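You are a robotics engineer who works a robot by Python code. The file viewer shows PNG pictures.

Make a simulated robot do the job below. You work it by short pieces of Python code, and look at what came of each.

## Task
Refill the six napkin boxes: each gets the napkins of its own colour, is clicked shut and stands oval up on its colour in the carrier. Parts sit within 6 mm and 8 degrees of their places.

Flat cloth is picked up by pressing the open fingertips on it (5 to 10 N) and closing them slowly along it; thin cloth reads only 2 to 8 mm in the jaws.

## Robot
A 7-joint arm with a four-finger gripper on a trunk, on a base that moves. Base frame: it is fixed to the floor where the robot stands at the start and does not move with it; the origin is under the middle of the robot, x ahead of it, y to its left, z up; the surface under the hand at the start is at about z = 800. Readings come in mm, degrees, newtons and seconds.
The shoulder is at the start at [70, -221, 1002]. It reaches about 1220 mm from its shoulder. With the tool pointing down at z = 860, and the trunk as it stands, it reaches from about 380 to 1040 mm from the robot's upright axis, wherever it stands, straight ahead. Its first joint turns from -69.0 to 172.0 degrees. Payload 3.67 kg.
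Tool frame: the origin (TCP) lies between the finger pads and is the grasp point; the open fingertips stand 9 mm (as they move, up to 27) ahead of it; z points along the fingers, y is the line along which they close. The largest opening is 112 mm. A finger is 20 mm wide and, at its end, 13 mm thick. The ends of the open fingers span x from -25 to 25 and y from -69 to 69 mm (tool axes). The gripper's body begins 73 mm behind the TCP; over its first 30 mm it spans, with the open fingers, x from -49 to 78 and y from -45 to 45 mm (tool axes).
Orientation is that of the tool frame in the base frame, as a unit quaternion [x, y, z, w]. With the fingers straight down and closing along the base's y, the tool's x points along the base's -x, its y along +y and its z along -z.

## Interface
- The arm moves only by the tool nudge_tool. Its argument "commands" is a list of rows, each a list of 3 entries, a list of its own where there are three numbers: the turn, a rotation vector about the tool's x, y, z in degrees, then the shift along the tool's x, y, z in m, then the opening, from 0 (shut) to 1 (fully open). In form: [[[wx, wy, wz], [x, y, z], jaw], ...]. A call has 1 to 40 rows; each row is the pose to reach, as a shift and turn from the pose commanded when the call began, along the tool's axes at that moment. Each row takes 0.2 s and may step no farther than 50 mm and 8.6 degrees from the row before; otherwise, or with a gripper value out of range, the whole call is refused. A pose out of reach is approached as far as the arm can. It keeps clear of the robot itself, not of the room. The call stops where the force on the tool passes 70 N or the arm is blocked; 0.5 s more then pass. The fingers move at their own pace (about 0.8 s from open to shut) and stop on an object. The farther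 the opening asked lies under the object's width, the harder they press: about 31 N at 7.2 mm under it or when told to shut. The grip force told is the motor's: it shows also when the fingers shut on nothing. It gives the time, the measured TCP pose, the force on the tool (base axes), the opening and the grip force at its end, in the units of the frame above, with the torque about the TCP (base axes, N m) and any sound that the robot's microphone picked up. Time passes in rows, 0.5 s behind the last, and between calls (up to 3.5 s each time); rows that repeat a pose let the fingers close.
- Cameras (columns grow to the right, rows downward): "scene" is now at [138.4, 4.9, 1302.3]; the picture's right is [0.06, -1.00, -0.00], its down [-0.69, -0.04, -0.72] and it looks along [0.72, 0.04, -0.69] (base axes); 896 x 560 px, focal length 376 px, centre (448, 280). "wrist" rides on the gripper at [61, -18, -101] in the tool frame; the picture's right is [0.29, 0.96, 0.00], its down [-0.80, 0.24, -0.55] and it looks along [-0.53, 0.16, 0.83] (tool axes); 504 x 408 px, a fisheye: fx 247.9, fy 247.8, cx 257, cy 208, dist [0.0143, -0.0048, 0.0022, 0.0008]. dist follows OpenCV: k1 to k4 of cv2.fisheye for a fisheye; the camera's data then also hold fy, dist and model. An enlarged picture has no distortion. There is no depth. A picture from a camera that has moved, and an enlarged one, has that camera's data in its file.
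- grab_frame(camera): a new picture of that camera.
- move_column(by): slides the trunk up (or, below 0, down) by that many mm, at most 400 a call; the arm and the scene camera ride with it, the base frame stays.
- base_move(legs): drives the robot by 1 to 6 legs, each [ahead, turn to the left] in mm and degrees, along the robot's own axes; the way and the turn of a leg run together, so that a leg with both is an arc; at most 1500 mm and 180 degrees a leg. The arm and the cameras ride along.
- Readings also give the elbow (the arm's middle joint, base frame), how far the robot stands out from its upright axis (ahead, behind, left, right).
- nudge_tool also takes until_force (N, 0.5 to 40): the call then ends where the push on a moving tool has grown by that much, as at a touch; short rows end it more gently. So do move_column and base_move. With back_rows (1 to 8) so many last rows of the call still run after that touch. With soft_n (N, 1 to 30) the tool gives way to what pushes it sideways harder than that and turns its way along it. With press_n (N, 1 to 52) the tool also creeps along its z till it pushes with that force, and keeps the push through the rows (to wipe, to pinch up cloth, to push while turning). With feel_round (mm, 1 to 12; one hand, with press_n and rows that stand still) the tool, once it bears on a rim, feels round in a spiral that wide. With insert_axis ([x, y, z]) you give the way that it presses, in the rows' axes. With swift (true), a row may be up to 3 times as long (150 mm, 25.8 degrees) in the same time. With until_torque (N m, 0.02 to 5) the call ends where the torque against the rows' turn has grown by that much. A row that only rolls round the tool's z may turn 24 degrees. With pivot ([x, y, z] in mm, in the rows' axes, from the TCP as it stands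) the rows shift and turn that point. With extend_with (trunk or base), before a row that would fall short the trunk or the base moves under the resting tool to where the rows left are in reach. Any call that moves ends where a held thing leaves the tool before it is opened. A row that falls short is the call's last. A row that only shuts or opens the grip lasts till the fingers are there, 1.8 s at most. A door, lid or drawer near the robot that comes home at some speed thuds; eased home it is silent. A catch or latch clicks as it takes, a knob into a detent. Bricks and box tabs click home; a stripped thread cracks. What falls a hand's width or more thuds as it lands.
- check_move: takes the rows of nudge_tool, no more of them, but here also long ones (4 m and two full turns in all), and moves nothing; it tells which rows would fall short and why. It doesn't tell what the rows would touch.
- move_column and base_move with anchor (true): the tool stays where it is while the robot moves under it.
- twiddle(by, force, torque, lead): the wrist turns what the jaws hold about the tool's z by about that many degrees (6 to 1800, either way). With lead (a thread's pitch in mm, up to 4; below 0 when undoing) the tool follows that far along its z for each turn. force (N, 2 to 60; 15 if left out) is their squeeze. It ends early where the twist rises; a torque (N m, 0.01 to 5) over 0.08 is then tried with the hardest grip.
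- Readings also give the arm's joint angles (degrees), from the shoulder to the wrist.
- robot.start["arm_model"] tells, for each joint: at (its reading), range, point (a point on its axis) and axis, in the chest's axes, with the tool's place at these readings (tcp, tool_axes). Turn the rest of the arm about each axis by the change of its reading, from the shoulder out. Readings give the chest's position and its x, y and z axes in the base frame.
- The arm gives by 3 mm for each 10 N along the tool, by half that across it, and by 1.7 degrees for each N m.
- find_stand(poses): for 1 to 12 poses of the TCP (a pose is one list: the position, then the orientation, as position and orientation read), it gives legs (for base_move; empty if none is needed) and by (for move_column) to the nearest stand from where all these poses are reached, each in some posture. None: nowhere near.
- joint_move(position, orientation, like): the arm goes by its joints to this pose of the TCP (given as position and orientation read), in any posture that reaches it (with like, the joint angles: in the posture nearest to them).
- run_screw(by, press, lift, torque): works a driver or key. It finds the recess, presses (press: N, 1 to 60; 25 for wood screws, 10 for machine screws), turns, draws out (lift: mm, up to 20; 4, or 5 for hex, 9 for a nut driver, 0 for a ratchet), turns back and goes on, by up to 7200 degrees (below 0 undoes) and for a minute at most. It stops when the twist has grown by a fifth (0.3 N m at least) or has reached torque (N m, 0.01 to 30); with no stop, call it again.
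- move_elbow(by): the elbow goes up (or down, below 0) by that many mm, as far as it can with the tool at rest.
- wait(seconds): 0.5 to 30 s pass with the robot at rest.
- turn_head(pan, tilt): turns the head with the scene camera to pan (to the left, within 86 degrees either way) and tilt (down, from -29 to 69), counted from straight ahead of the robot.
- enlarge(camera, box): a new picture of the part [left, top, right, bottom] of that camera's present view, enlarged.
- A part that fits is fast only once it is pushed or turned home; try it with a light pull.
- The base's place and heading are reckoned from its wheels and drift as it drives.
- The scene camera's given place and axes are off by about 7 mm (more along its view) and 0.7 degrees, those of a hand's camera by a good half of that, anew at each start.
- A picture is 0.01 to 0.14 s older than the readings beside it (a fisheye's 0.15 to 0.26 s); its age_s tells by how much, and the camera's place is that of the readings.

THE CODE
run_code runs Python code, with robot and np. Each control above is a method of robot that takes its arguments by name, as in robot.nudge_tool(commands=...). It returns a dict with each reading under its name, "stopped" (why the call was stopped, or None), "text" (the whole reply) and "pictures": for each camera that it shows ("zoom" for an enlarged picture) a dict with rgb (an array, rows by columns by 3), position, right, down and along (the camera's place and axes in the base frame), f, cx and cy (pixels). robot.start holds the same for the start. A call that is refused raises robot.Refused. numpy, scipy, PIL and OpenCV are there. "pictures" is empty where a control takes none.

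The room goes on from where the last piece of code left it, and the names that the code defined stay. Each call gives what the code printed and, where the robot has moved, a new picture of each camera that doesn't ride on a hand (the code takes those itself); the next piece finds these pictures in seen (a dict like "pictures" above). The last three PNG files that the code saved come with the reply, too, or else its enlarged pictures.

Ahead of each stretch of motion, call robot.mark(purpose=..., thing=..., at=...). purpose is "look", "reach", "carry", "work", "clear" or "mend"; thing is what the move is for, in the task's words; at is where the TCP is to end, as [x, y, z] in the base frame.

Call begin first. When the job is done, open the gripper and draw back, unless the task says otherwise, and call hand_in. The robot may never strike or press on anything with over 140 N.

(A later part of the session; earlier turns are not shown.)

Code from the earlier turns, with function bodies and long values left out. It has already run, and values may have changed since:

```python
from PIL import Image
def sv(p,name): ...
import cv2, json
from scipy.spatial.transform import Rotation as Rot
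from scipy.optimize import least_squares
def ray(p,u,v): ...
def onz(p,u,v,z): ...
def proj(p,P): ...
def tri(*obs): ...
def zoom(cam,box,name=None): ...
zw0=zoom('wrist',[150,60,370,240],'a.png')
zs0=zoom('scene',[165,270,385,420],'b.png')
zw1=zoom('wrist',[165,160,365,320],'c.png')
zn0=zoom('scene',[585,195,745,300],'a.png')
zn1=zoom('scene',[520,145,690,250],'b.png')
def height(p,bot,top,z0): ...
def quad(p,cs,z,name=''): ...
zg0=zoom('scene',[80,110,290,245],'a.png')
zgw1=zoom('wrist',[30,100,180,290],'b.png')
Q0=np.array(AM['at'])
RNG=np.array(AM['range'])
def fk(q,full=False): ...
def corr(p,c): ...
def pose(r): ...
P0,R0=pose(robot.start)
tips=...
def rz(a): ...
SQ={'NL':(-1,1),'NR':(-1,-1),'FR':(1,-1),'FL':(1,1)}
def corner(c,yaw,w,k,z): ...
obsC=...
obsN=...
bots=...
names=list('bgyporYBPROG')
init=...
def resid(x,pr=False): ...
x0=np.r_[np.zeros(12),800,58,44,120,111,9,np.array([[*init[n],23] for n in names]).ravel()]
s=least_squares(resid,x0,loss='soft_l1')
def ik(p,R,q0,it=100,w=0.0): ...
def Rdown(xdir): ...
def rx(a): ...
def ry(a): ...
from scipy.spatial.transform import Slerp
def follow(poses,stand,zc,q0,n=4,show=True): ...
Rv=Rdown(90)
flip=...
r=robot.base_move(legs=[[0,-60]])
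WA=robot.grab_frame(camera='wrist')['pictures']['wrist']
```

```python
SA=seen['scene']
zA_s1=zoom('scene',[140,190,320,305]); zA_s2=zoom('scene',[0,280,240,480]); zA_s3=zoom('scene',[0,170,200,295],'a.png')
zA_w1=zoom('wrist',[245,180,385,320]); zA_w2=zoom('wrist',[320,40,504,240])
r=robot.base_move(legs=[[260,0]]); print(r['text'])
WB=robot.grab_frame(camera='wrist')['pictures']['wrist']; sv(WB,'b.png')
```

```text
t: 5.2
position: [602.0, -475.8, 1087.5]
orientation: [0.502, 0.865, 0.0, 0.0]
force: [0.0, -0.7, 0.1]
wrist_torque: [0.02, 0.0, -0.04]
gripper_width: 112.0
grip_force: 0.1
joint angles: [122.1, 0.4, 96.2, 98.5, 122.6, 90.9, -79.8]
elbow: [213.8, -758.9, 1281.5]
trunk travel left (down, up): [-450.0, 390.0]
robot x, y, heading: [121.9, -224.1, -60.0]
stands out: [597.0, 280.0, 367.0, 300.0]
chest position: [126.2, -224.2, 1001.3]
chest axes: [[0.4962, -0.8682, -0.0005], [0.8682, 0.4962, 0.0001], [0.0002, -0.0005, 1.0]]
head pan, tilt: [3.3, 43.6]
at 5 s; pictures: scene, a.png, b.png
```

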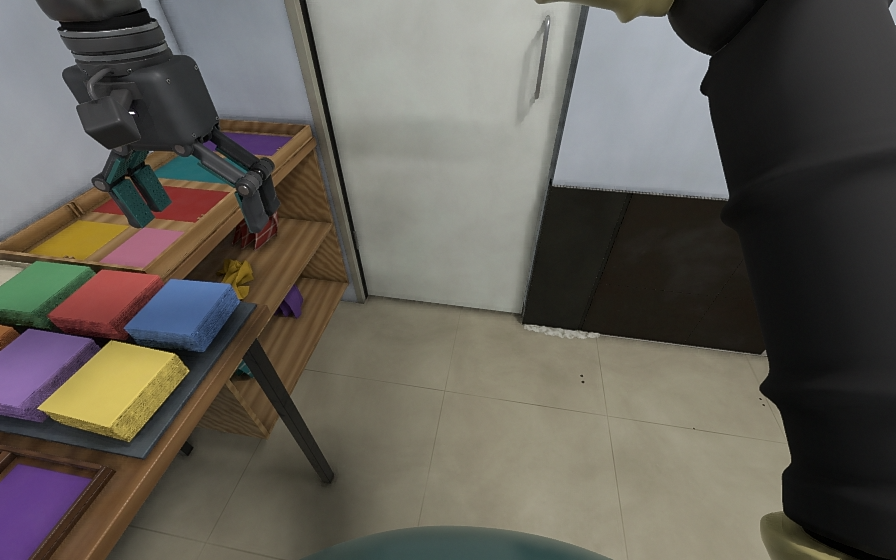

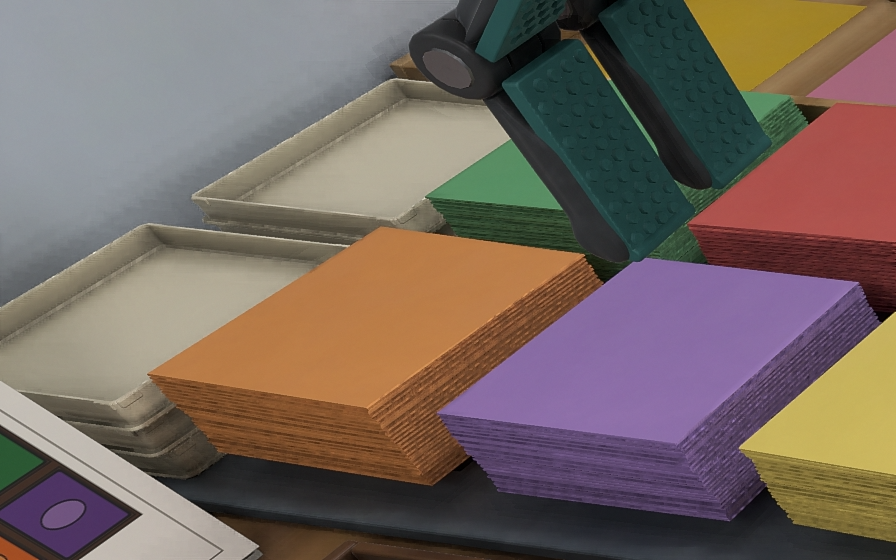

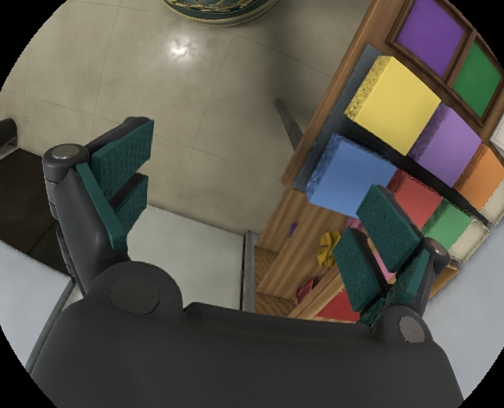

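```python
SB=seen['scene']
zB_s1=zoom('scene',[20,265,260,450],'a.png')
zB_w1=zoom('wrist',[300,45,490,235],'b.png')
r=robot.base_move(legs=[[0,83.5]]); print(r['text'])
WC=robot.grab_frame(camera='wrist')['pictures']['wrist']; sv(WC,'c.png'); RC=r
```

```text
t: 9.1
position: [427.3, 223.8, 1086.3]
orientation: [-0.204, 0.979, -0.001, 0.0]
force: [-0.4, 0.7, -0.6]
wrist_torque: [0.01, -0.01, 0.02]
gripper_width: 112.0
grip_force: 0.1
joint angles: [122.1, 0.4, 96.1, 98.5, 122.6, 90.9, -79.8]
elbow: [668.3, -192.8, 1282.2]
trunk travel left (down, up): [-450.0, 390.0]
robot x, y, heading: [124.9, -228.5, 23.7]
stands out: [597.0, 280.0, 367.0, 300.0]
chest position: [126.3, -224.0, 1001.3]
chest axes: [[0.916, 0.4011, -0.0002], [-0.4011, 0.916, 0.0002], [0.0003, -0.0001, 1.0]]
head pan, tilt: [3.3, 43.6]
at 9 s; pictures: scene, a.png, b.png, c.png
```

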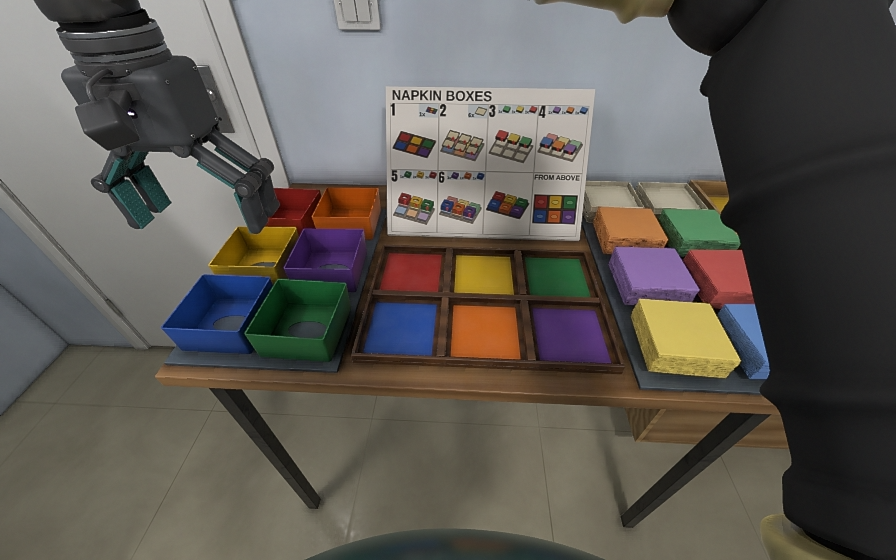

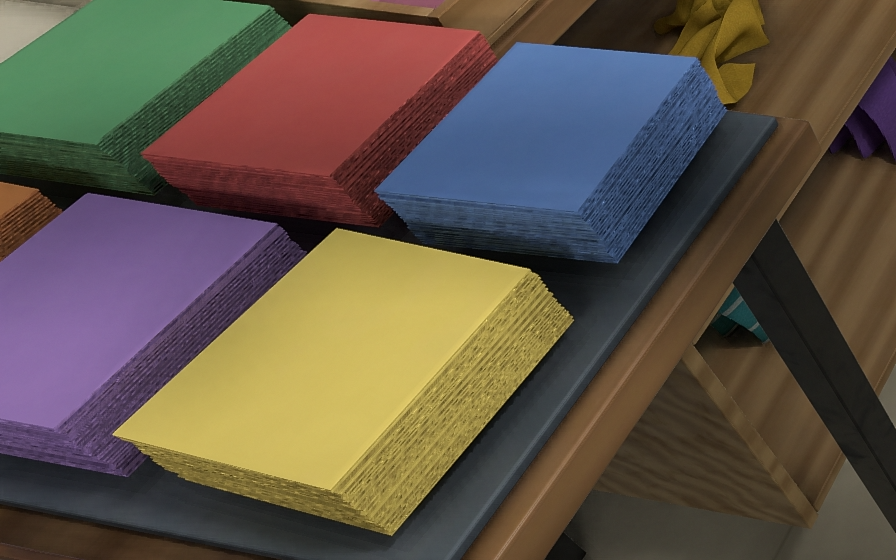

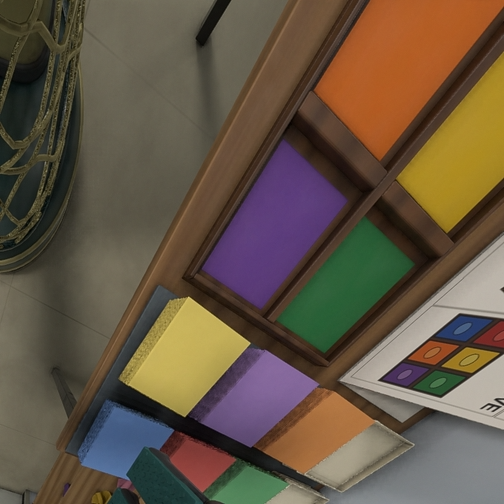

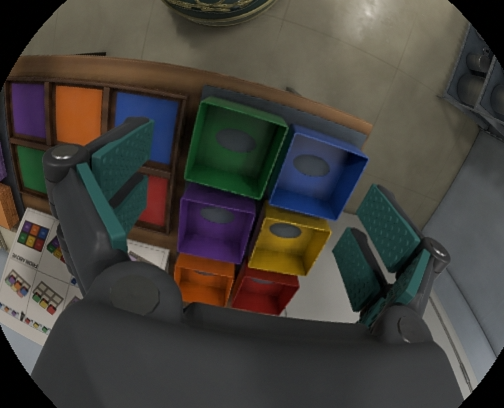

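```python
SC=seen['scene']
zC_car=zoom('scene',[345,230,635,385],'a.png')
zC_base=zoom('scene',[575,165,725,260],'b.png')
zC_car2=zoom('scene',[345,280,495,375],'c.png')
zC_cov=zoom('scene',[155,215,385,375]); zC_cov2=zoom('scene',[240,175,390,270]); zC_nap=zoom('scene',[590,235,790,390])
zC_w1=zoom('wrist',[170,85,380,240]); zC_w2=zoom('wrist',[165,175,345,320]); zC_w3=zoom('wrist',[40,70,200,230])
```

```text
at 9 s; pictures: a.png, b.png, c.png
```

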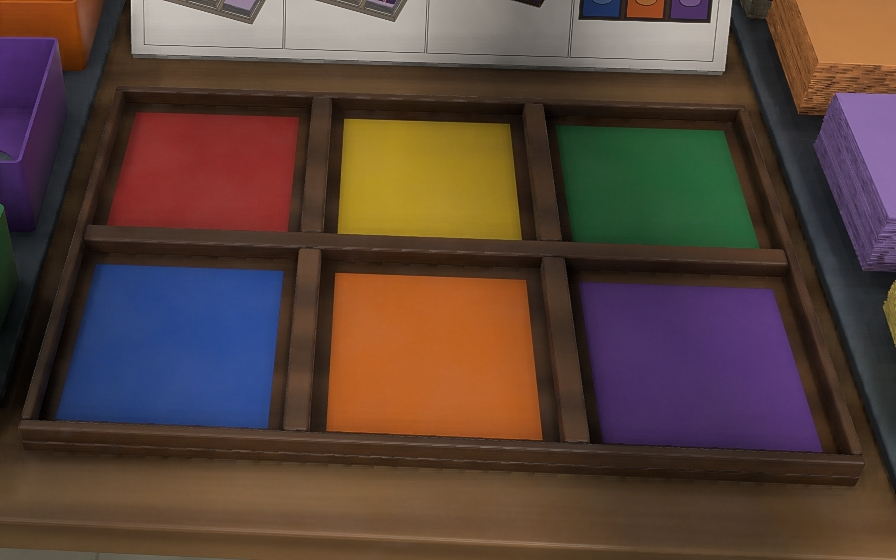

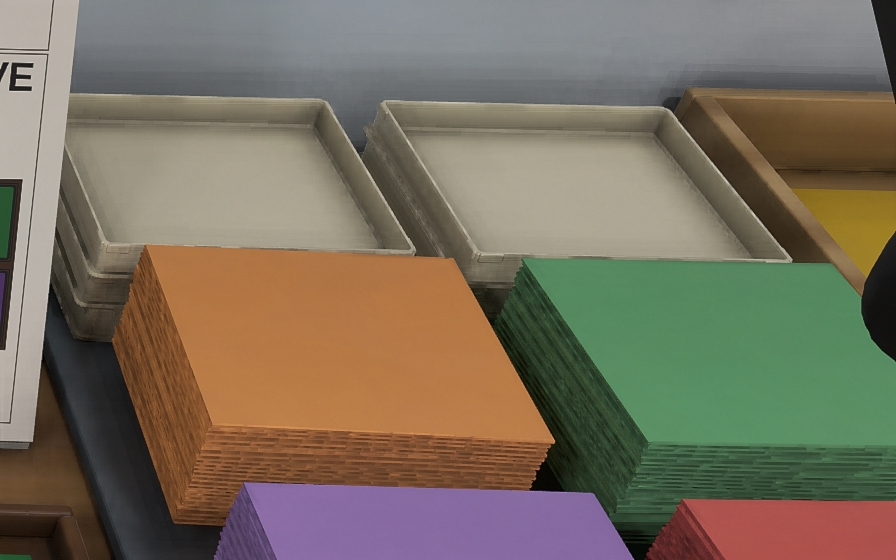

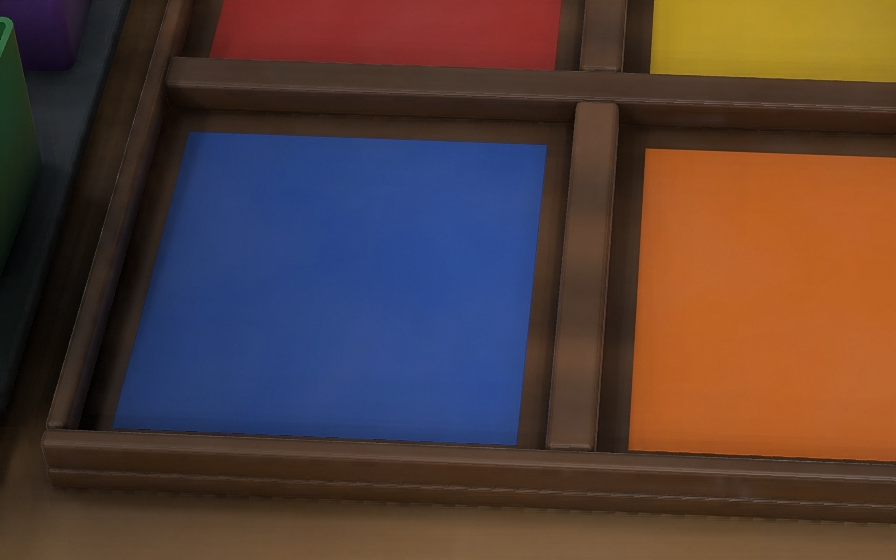

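```python
from scipy.ndimage import map_coordinates, gaussian_filter1d
TH=23.5
def T2B(p): return rz(TH)@np.array(p,float)
def B2T(p): return rz(-TH)@np.array(p,float)
cS=s.x[:6].copy(); cW=s.x[6:12].copy(); fit0=s.x.copy()
def isW(p): return p['rgb'].shape[1]==504
def cc(p): return corr(p,cW if isW(p) else cS)
pc=cc(zC_car)
for n,uv in {'rFL':(137,112),'rFR':(299,117),'yFL':(344,119),'yFR':(510,123),'gFL':(556,125),'gFR':(724,130),'bFL':(96,264),'bFR':(283,270),'oFL':(335,273),'oFR':(526,279),'pFL':(580,282),'pFR':(774,289)}.items():
    print(n,B2T(onz(pc,*uv,810)))
pb=cc(zC_base)
for z in (845,855):
  print([B2T(onz(pb,*uv,z)) for uv in [(212,426),(555,442),(454,258),(146,245)]])
  print([B2T(onz(pb,*uv,z)) for uv in [(476,255),(794,262),(667,106),(380,100)]])
  print([B2T(onz(pb,*uv,z)) for uv in [(103,243),(418,253),(326,98)]])
print(height(pb,(76,340),(103,243),810),height(pb,(173,522),(212,426),810))
```

```text
rFL [750.92 -84.79 810.  ]
rFR [ 751.44 -193.66  810.  ]
yFL [ 750.95 -223.72  810.  ]
yFR [ 752.65 -333.72  810.  ]
gFL [ 752.19 -363.95  810.  ]
gFR [ 752.91 -473.73  810.  ]
bFL [611.39 -84.45 810.  ]
bFR [ 612.5  -193.84  810.  ]
oFL [ 611.76 -224.08  810.  ]
oFR [ 612.99 -334.08  810.  ]
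pFL [ 612.32 -364.85  810.  ]
pFR [ 612.84 -474.68  810.  ]
[array([ 782.37, -532.19,  845.  ]), array([ 779.39, -645.87,  845.  ]), array([ 892.93, -649.54,  845.  ]), array([ 895.98, -536.14,  845.  ])]
[array([ 895.45, -658.48,  845.  ]), array([ 896.78, -775.64,  845.  ]), array([1013.55, -775.23,  845.  ]), array([1012.52, -658.66,  845.  ])]
[array([ 896.55, -520.18,  845.  ]), array([ 895.72, -637.15,  845.  ]), array([1013.07, -636.82,  845.  ])]
[array([ 768.77, -525.88,  855.  ]), array([ 765.86, -637.09,  855.  ]), array([ 876.93, -640.68,  855.  ]), array([ 879.92, -529.74,  855.  ])]
[array([ 879.4 , -649.43,  855.  ]), array([ 880.69, -764.05,  855.  ]), array([ 994.93, -763.65,  855.  ]), array([ 993.93, -649.6 ,  855.  ])]
[array([ 880.47, -514.13,  855.  ]), array([ 879.66, -628.56,  855.  ]), array([ 994.46, -628.24,  855.  ])]
43.3558146515677 42.27878917079897
at 9 s; pictures: none, as the robot has not moved
```

```python
def edge_pts(p,A,B,cen,search=8,n=9,lo=0.15,hi=0.85,pick='inner',frac=0.45,minG=4.0,tw=4):
    """points on the image edge near 3D segment A-B; normal points away from cen"""
    img=p['rgb'].astype(float); H,Wd=img.shape[:2]
    a,b,c=proj(p,[A,B,cen]); L=np.linalg.norm(b-a)
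    if L<12: return []
    t=(b-a)/L; nn=np.array([-t[1],t[0]])
    if nn@(a-c)<0: nn=-nn
    out=[]; ss=np.arange(-search-2,search+2.01,0.25)
    for f in np.linspace(lo,hi,n):
        m=proj(p,A*(1-f)+B*f)[0]
        G=m[None,None]+ss[:,None,None]*nn+np.arange(-tw,tw+1)[None,:,None]*t
        if G[...,0].min()<1 or G[...,1].min()<1 or G[...,0].max()>Wd-2 or G[...,1].max()>H-2: continue
        pr=np.stack([map_coordinates(img[...,k],[G[...,1]-0.5,G[...,0]-0.5],order=1).mean(1) for k in range(3)],1)
        g=np.linalg.norm(gaussian_filter1d(pr,3,axis=0,order=1),axis=1)*4
        g[:8]=0; g[-8:]=0
        if g.max()<minG: continue
        pk=[i for i in range(9,len(g)-9) if g[i]>=g[i-1] and g[i]>g[i+1] and g[i]>frac*g.max()]
        if not pk: continue
        i=pk[0] if pick=='inner' else pk[-1] if pick=='outer' else max(pk,key=lambda j:g[j])
        d=0.5*(g[i-1]-g[i+1])/(g[i-1]-2*g[i]+g[i+1]-1e-9)
        out.append(m+(ss[i]+0.25*d)*nn)
    return out
EDG={'N':('NL','NR'),'R':('NR','FR'),'F':('FR','FL'),'L':('FL','NL')}
def sqT(o,w,z):
    return {k:T2B(corner(o,o[2],w,k,z)) for k in SQ}
def draw(p,segs=(),pts=(),name='a.png',sc=1):
    im=np.ascontiguousarray(p['rgb'].copy())
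    if sc!=1: im=cv2.resize(im,None,fx=sc,fy=sc,interpolation=cv2.INTER_CUBIC)
    for A,B in segs:
        uv=proj(p,[A*(1-f)+B*f for f in np.linspace(0,1,8)])*sc-0.5
        if np.abs(uv).max()<1e4: cv2.polylines(im,[np.round(uv*16).astype(np.int32)],False,(255,255,255),1,cv2.LINE_AA,4)
    for q in pts: cv2.circle(im,tuple(np.round((np.array(q)*sc-0.5)*16).astype(int)),24,(255,0,255),-1,cv2.LINE_AA,4)
    if name: Image.fromarray(im).save(name)
    return im
def sqsegs(o,w,z):
    c=sqT(o,w,z); return [(c[a],c[b]) for a,b in EDG.values()]
OB={n:np.r_[B2T([*fit0[18+3*i:20+3*i],0])[:2],fit0[20+3*i]-TH] for i,n in enumerate(names)}
for n in OB: print(n,OB[n])
def allsegs():
    S=[]
    for n in OB: S+=sqsegs(OB[n],120.6 if n.islower() else 111,863.6 if n.islower() else 854)
    for i in range(2):
        for j in range(3): S+=sqsegs((557+140*i,-139-140*j,0),110,810)
    return S
def mosaic(ims,name,cols=2):
    h=max(i.shape[0] for i in ims); w=max(i.shape[1] for i in ims); rows=(len(ims)+cols-1)//cols
    M=np.zeros((rows*h,cols*w,3),np.uint8)
    for k,i in enumerate(ims): M[k//cols*h:k//cols*h+i.shape[0],k%cols*w:k%cols*w+i.shape[1]]=i
    Image.fromarray(M).save(name)
mosaic([draw(cc(p),allsegs(),name=None) for p in (zA_w1,zA_w2,zB_w1,zC_w1,zC_w2,zC_w3)],'a.png',3)
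mosaic([draw(cc(p),allsegs(),name=None) for p in (zA_s1,zB_s1,zC_cov,zC_nap)],'b.png',2)
```

```text
b [554.64 149.01  -0.33]
g [549.32  16.2   -1.77]
y [698.09 155.76   1.36]
p [700.09  20.29   2.25]
o [857.39  25.96   1.61]
r [846.19 159.    -0.81]
Y [ 546.48 -591.41   -2.83]
B [ 546.81 -731.73    2.85]
P [ 686.38 -591.58   -0.01]
R [ 686.66 -731.38    2.06]
O [ 826.54 -591.21   -1.8 ]
G [ 826.72 -730.35    0.57]
at 9 s; pictures: a.png, b.png
```

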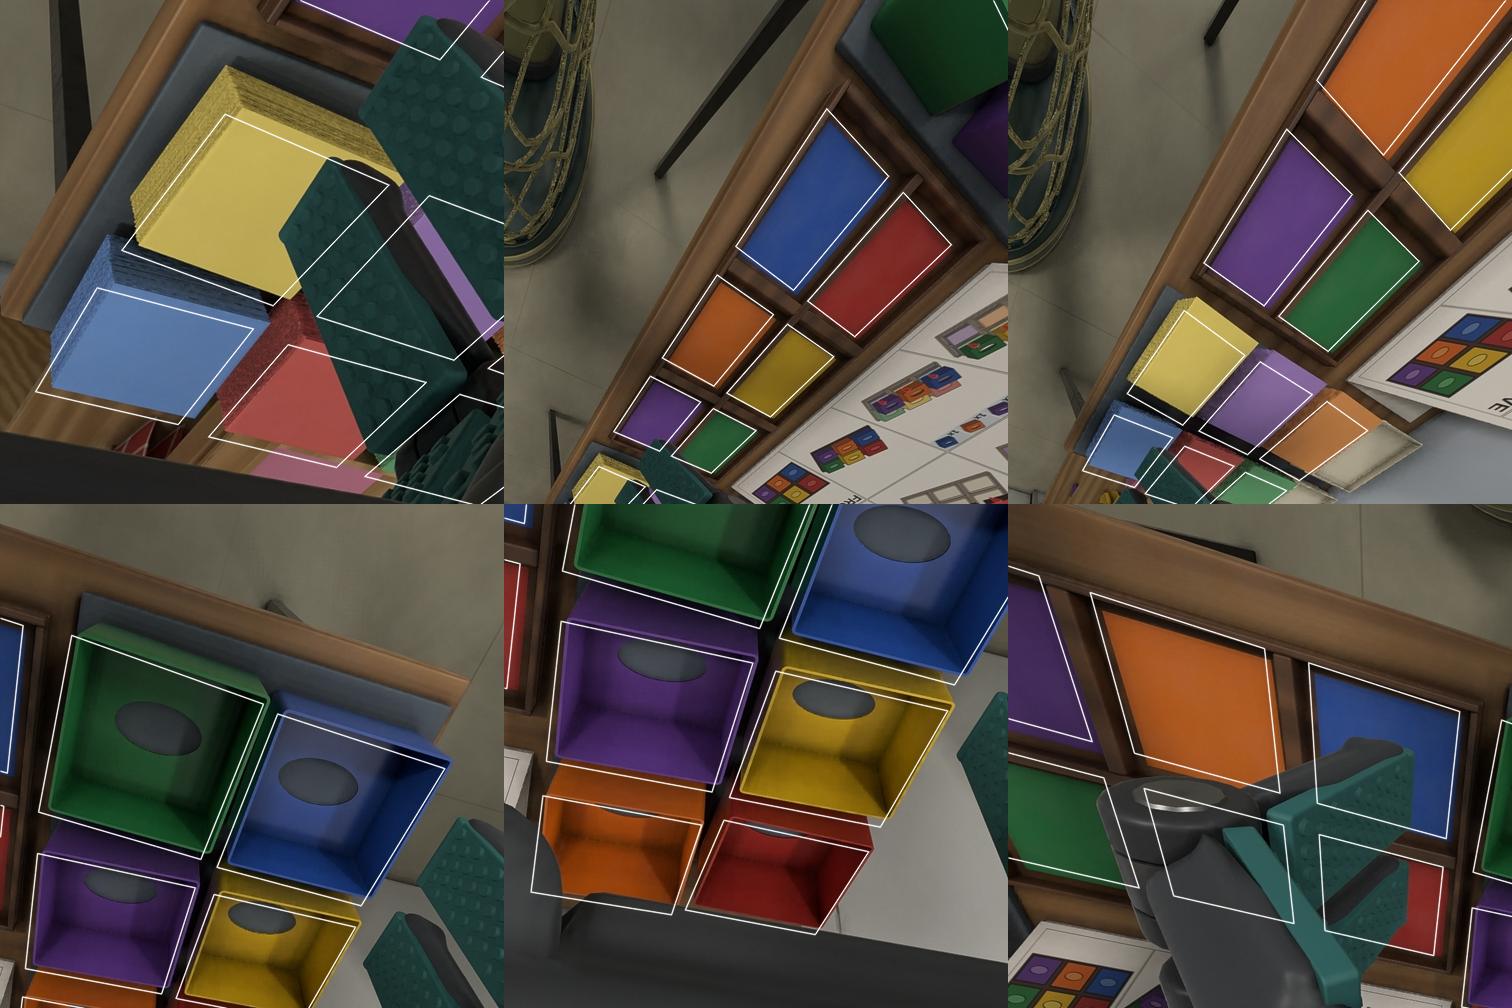

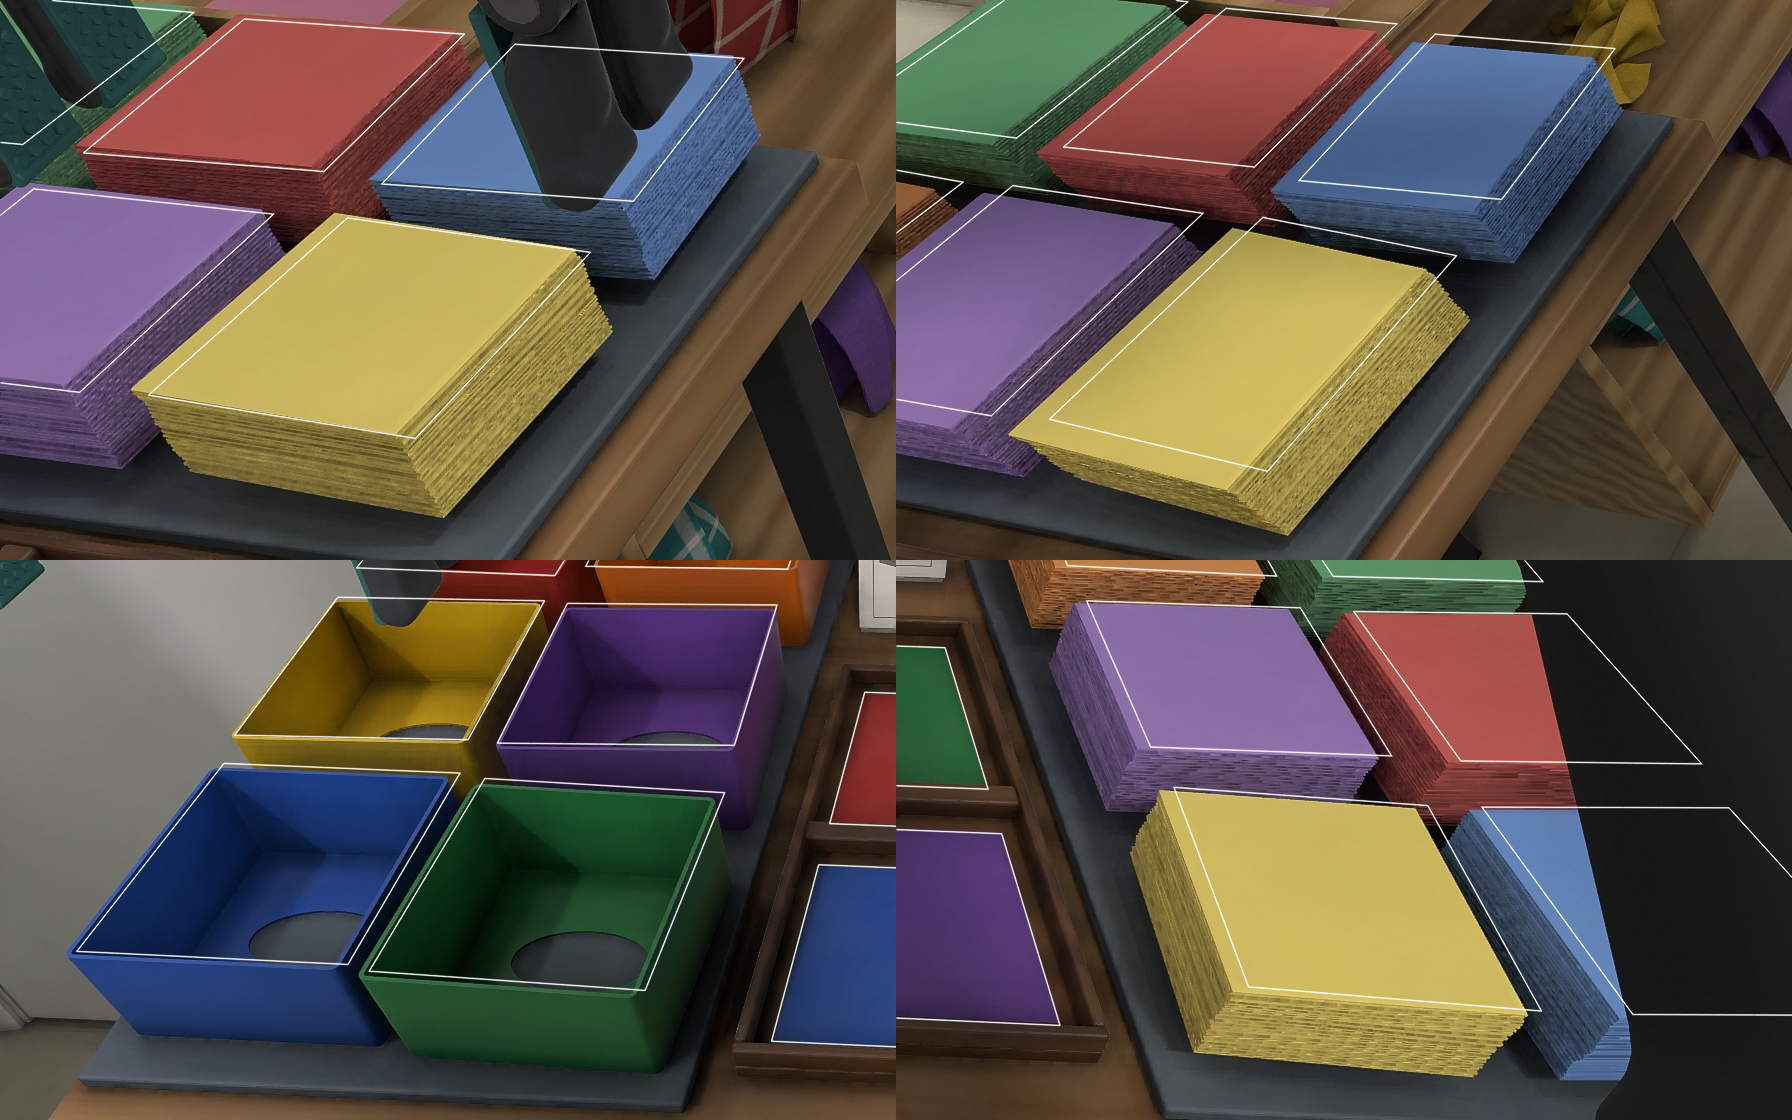

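```python
last=RC; JAW=[1.0]
def cur():
    p,R=pose(last); return B2T(p),rz(-TH)@R
def plan(wps,v=225,w=38,smooth=0.4,start=None):
    """wps: (pos,R or None,jaw mm or None[,speed]) in the table frame"""
    p0,R0_=cur() if start is None else start
    P=[p0];Rs=[R0_];J=[JAW[0]];T=[0.]
    for wp in wps:
        p=np.array(wp[0],float); R=Rs[-1] if wp[1] is None else wp[1]; j=J[-1] if wp[2] is None else wp[2]/112
        vv=wp[3] if len(wp)>3 else v
        ang=np.degrees(Rot.from_matrix(Rs[-1].T@R).magnitude())
        T.append(T[-1]+max(np.linalg.norm(p-P[-1])/vv,ang/w,abs(j-J[-1])*0.8,0.02)); P.append(p);Rs.append(R);J.append(j)
    T=np.array(T); P=np.array(P); sl=Slerp(T,Rot.from_matrix(Rs))
    tot=T[-1]+smooth; n=max(1,int(np.ceil(tot/0.2-1e-6))); rows=[]; path=[]
    for k in range(1,n+1):
        t=k*tot/n; ts=np.clip(t-np.linspace(0,smooth,9),0,T[-1])
        p=np.array([np.interp(ts,T,P[:,i]).mean() for i in range(3)]); R=sl(ts).mean().as_matrix(); j=float(np.clip(np.interp(ts,T,J).mean(),0,1))
        rows.append([np.degrees(Rot.from_matrix(R0_.T@R).as_rotvec()).round(3).tolist(),(R0_.T@(p-p0)/1000).round(5).tolist(),round(j,4)]); path.append((p,R))
    return rows,path
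def rep(r):
    p,R=pose(r); p=B2T(p); R=rz(-TH)@R
    print('t',r['t'],'T',p,'x',R[:,0].round(3),'z',R[:,2].round(3),'F',B2T(r['force']),'Tq',B2T(r['wrist_torque']),'w',r['gripper_width'],'gf',r['grip_force'],'stop',r['stopped'],'q',np.round(r['joint angles']))
    for l in r['text'].split('\n'):
        if l.split(':')[0] not in ('t','position','orientation','force','wrist_torque','gripper_width','grip_force','joint angles','elbow','trunk travel left (down, up)','robot x, y, heading','stands out','chest position','chest axes','head pan, tilt'): print('   >>',l)
def send(rows,**kw):
    global last
    last=robot.nudge_tool(commands=rows,**kw); JAW[0]=rows[-1][2]; rep(last); return last
def go(wps,v=225,w=38,smooth=0.4,hold=0,**kw):
    rows,_=plan(wps,v,w,smooth); rows+= [rows[-1]]*hold
    return send(rows,**kw)
def chk(wps,**k):
    rows,_=plan(wps,**k); print(len(rows),'rows;',robot.check_move(commands=rows)['text'])
def mark(purpose,thing,p): robot.mark(purpose=purpose,thing=thing,at=[round(float(a),1) for a in T2B(p)])
def wf(name=None):
    p=robot.grab_frame(camera='wrist')['pictures']['wrist']
    if name: sv(p,name)
    return p
RD=Rdown(180)
ps=cc(SC)
bl,br=B2T(onz(ps,388,233,808)),B2T(onz(ps,581,240,808)); print('sheet bottom',bl,br)
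for z in (1000,1020,1040,1060): print(z,B2T(onz(ps,386,87,z)),B2T(onz(ps,595,90,z)))
print('table back',B2T(onz(ps,330,184,803)),B2T(onz(ps,290,183,803)),'front',B2T(onz(ps,160,372,803)),B2T(onz(ps,700,400,803)))
print('shelf corner',[B2T(onz(pb,689,89,z)) for z in (800,830,860)])
print(cur())
chk([((560,-330,1030),RD,None),((700,-660,990),None,None),((940,-765,900),None,None)])
```

```text
sheet bottom [822.69 -69.32 808.  ] [ 819.51 -490.67  808.  ]
1000 [1188.74  -22.56 1000.  ] [1189.85 -552.83 1000.  ]
1020 [1121.17  -36.86 1020.  ] [1122.21 -532.46 1020.  ]
1040 [1053.61  -51.17 1040.  ] [1054.58 -512.08 1040.  ]
1060 [ 986.05  -65.48 1060.  ] [ 986.94 -491.71 1060.  ]
table back [1037.59  124.08  803.  ] [1037.33  232.52  803.  ] front [453.83 223.3  803.  ] [ 451.17 -589.55  803.  ]
shelf corner [array([1113.72, -843.68,  800.  ]), array([1056.9 , -807.95,  830.  ]), array([1000.08, -772.22,  860.  ])]
(array([ 481.1 ,   34.85, 1086.3 ]), array([[-1., -0., -0.],
       [-0.,  1., -0.],
       [ 0., -0., -1.]]))
25 rows; every row is in reach
at 9 s; pictures: scene
```

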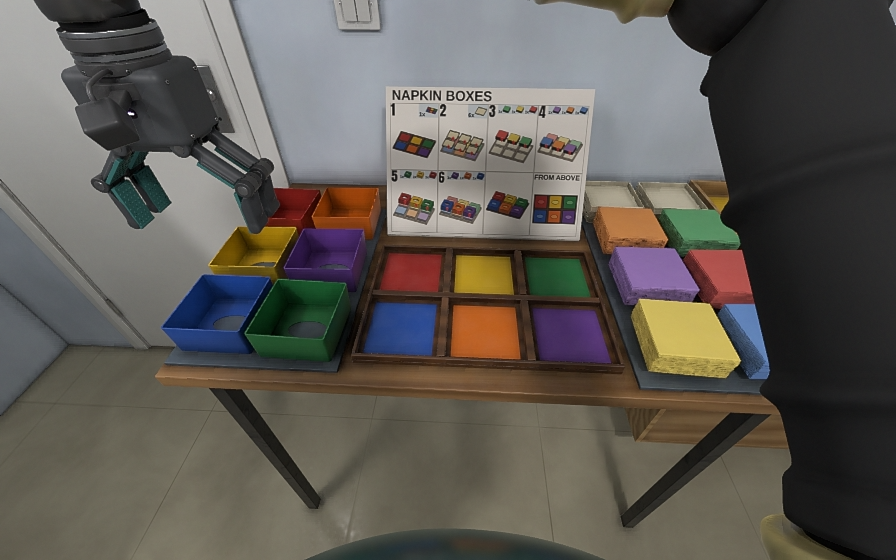

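```python
mark('reach','first base (right stack)',(940,-765,870))
go([((610,-320,1000),RD,None)])
W1=wf('a.png'); z1a=zoom('wrist',[130,40,370,260],'b.png'); z1b=zoom('wrist',[40,60,200,330]); R1=last
```

```text
t 11.9 T [ 609.29 -320.87  999.7 ] x [-1. -0.  0.] z [ 0.  0. -1.] F [-0.29  0.34  0.  ] Tq [-0.03  0.    0.  ] w 112.0 gf 0.0 stop None q [ 113.   40.   90.  118.  113.   94. -101.]
   >> joints allow a turn about the tool's z of: [320.0, -70.0]
at 12 s; pictures: scene, a.png, b.png
```

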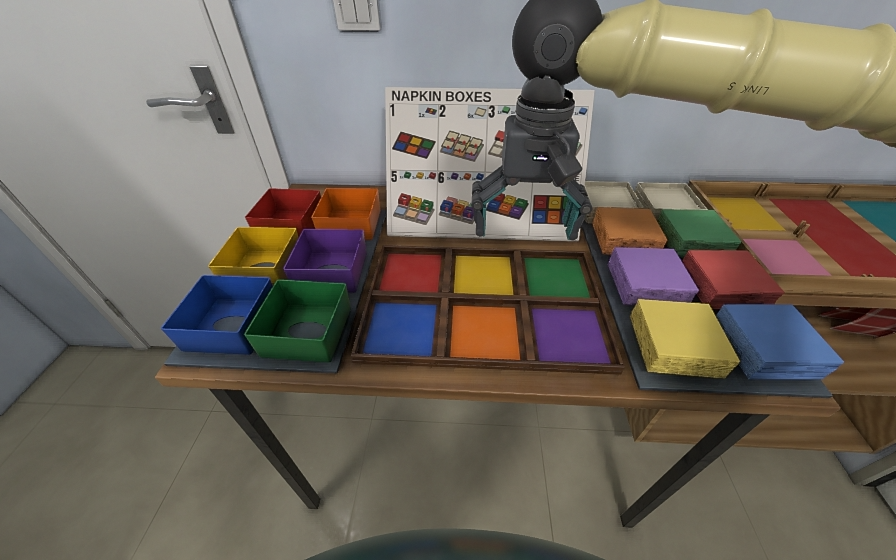

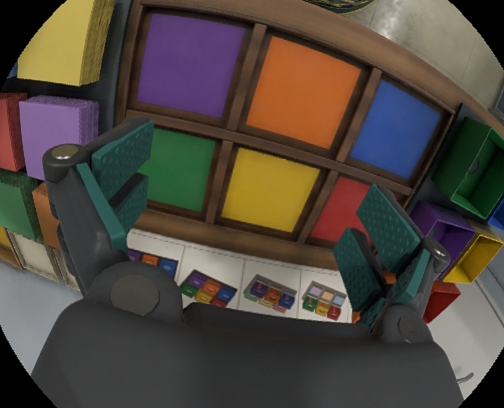

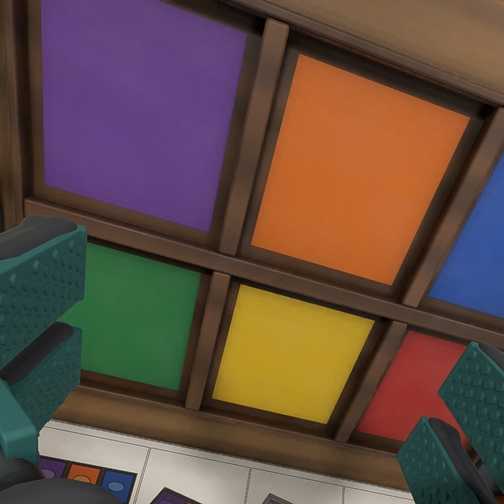

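```python
S1=seen['scene']
z1_tip=zoom('scene',[455,160,605,254],'a.png')
z1_nap=zoom('scene',[600,235,850,391]); z1_nap2=zoom('scene',[585,170,765,282]); z1_cov=zoom('scene',[200,180,390,299]); z1_car=zoom('scene',[345,230,635,385])
z1c=zoom('wrist',[120,5,270,150]); z1d=zoom('wrist',[330,60,460,200]); z1e=zoom('wrist',[10,10,130,190])
go([((740,-660,990),RD,None)])
W2=wf('b.png'); R2=last
z2a=zoom('wrist',[130,40,370,260],'c.png')
```

```text
t 15.2 T [ 742.87 -659.41  988.8 ] x [-1.  0.  0.] z [-0.  0. -1.] F [-0.37  0.16  0.3 ] Tq [0.01 0.02 0.03] w 112.0 gf 0.2 stop None q [ 111.   62.   86.  100.  102.  103. -142.]
   >> joints allow a turn about the tool's z of: [310.0, -30.0]
at 15 s; pictures: scene, a.png, b.png, c.png
```

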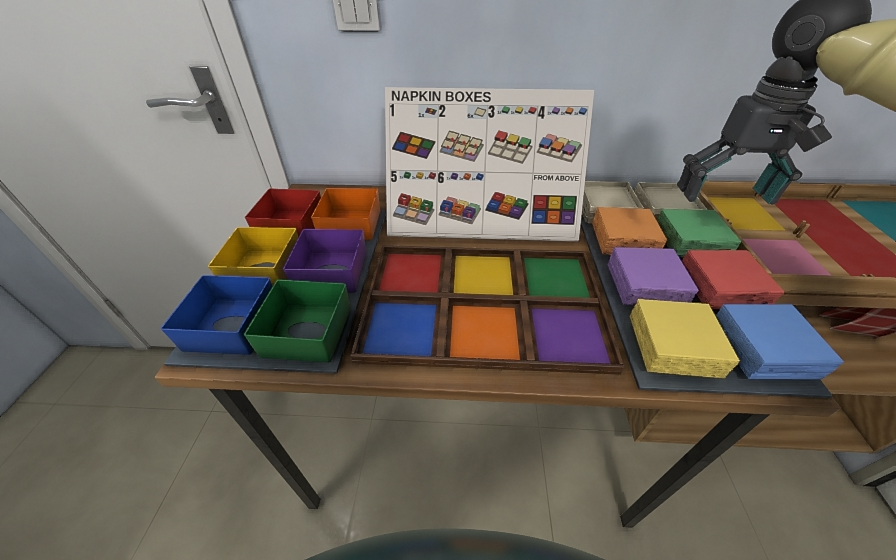

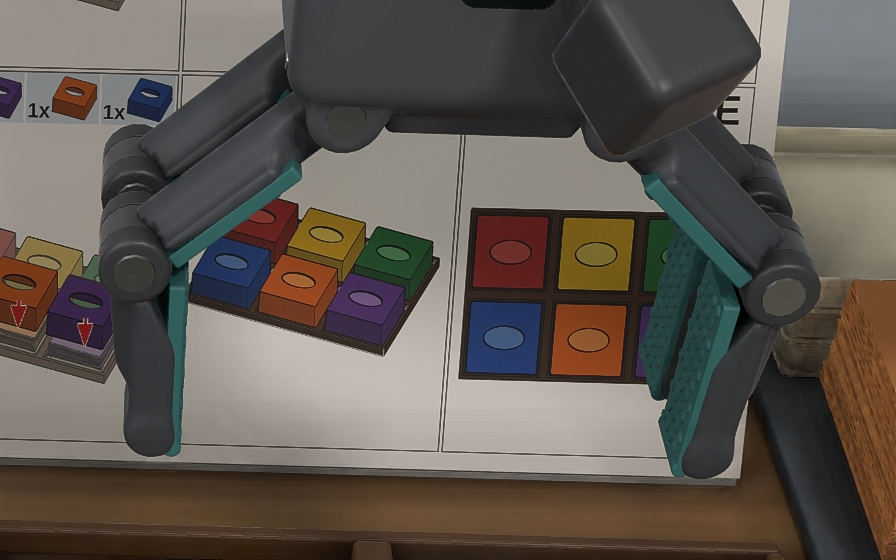

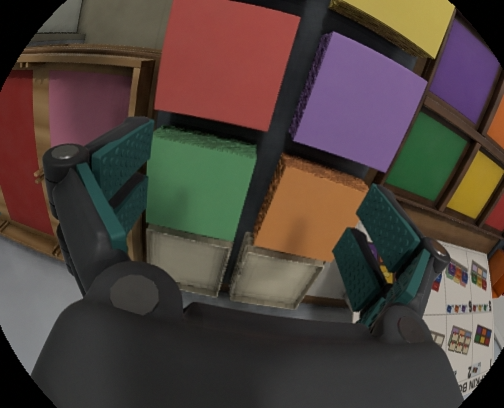

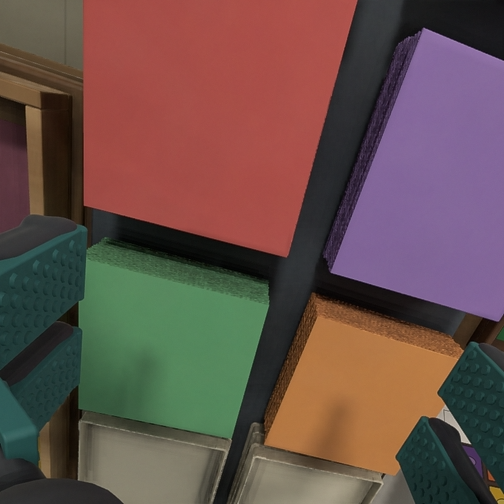

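```python
z2b=zoom('wrist',[280,20,435,180]); z2c=zoom('wrist',[145,0,305,140]); z2d=zoom('wrist',[135,205,335,320],'c.png'); z2e=zoom('wrist',[380,20,504,230])
z2_tip=zoom('scene',[665,135,815,229]); S2=seen['scene']
for n in OB: OB[n][:2]+=[-1.5,5.5]
OB['T1']=np.array([937,-571,-0.5]); OB['T2']=np.array([937,-706,0.5])
CELL={'r':(1,0),'y':(1,1),'g':(1,2),'b':(0,0),'o':(0,1),'p':(0,2)}
G=dict(zf=810.,zn=854.,zc=863.6,zt=855.,wn=111.,wc=120.6,wt=115.,wp=110.,pu=140.,pv=140.,cu=627.,cv=-279.,ca=0.3)
def cellpose(k,G=G):
    i,j=CELL[k]; c=np.array([G['cu'],G['cv'],0])+rz(G['ca'])@np.array([(i-0.5)*G['pu'],-(j-1)*G['pv'],0]); return np.array([c[0],c[1],G['ca']])
def shape(n,G=G,OB=OB):
    if n[0]=='c' and len(n)==2: return cellpose(n[1],G),G['wp'],G['zf']
    if n[0]=='T': return OB[n],G['wt'],G['zt']
    if n.islower(): return OB[n],G['wc'],G['zc']
    return OB[n],G['wn'],G['zn']
def allsegs():
    S=[]
    for n in list(OB)+['c'+k for k in CELL]: S+=sqsegs(*shape(n))
    return S
mosaic([draw(cc(p),allsegs(),name=None) for p in (z1a,z1c,z1d,z1e,z2a,z2b,z2c,z2d,z2e)],'a.png',3)
mosaic([draw(cc(p),allsegs(),name=None) for p in (z1_nap,z1_nap2,z1_cov,z2_tip)],'b.png',2)
```

```text
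at 15 s; pictures: c.png, a.png, b.png
```

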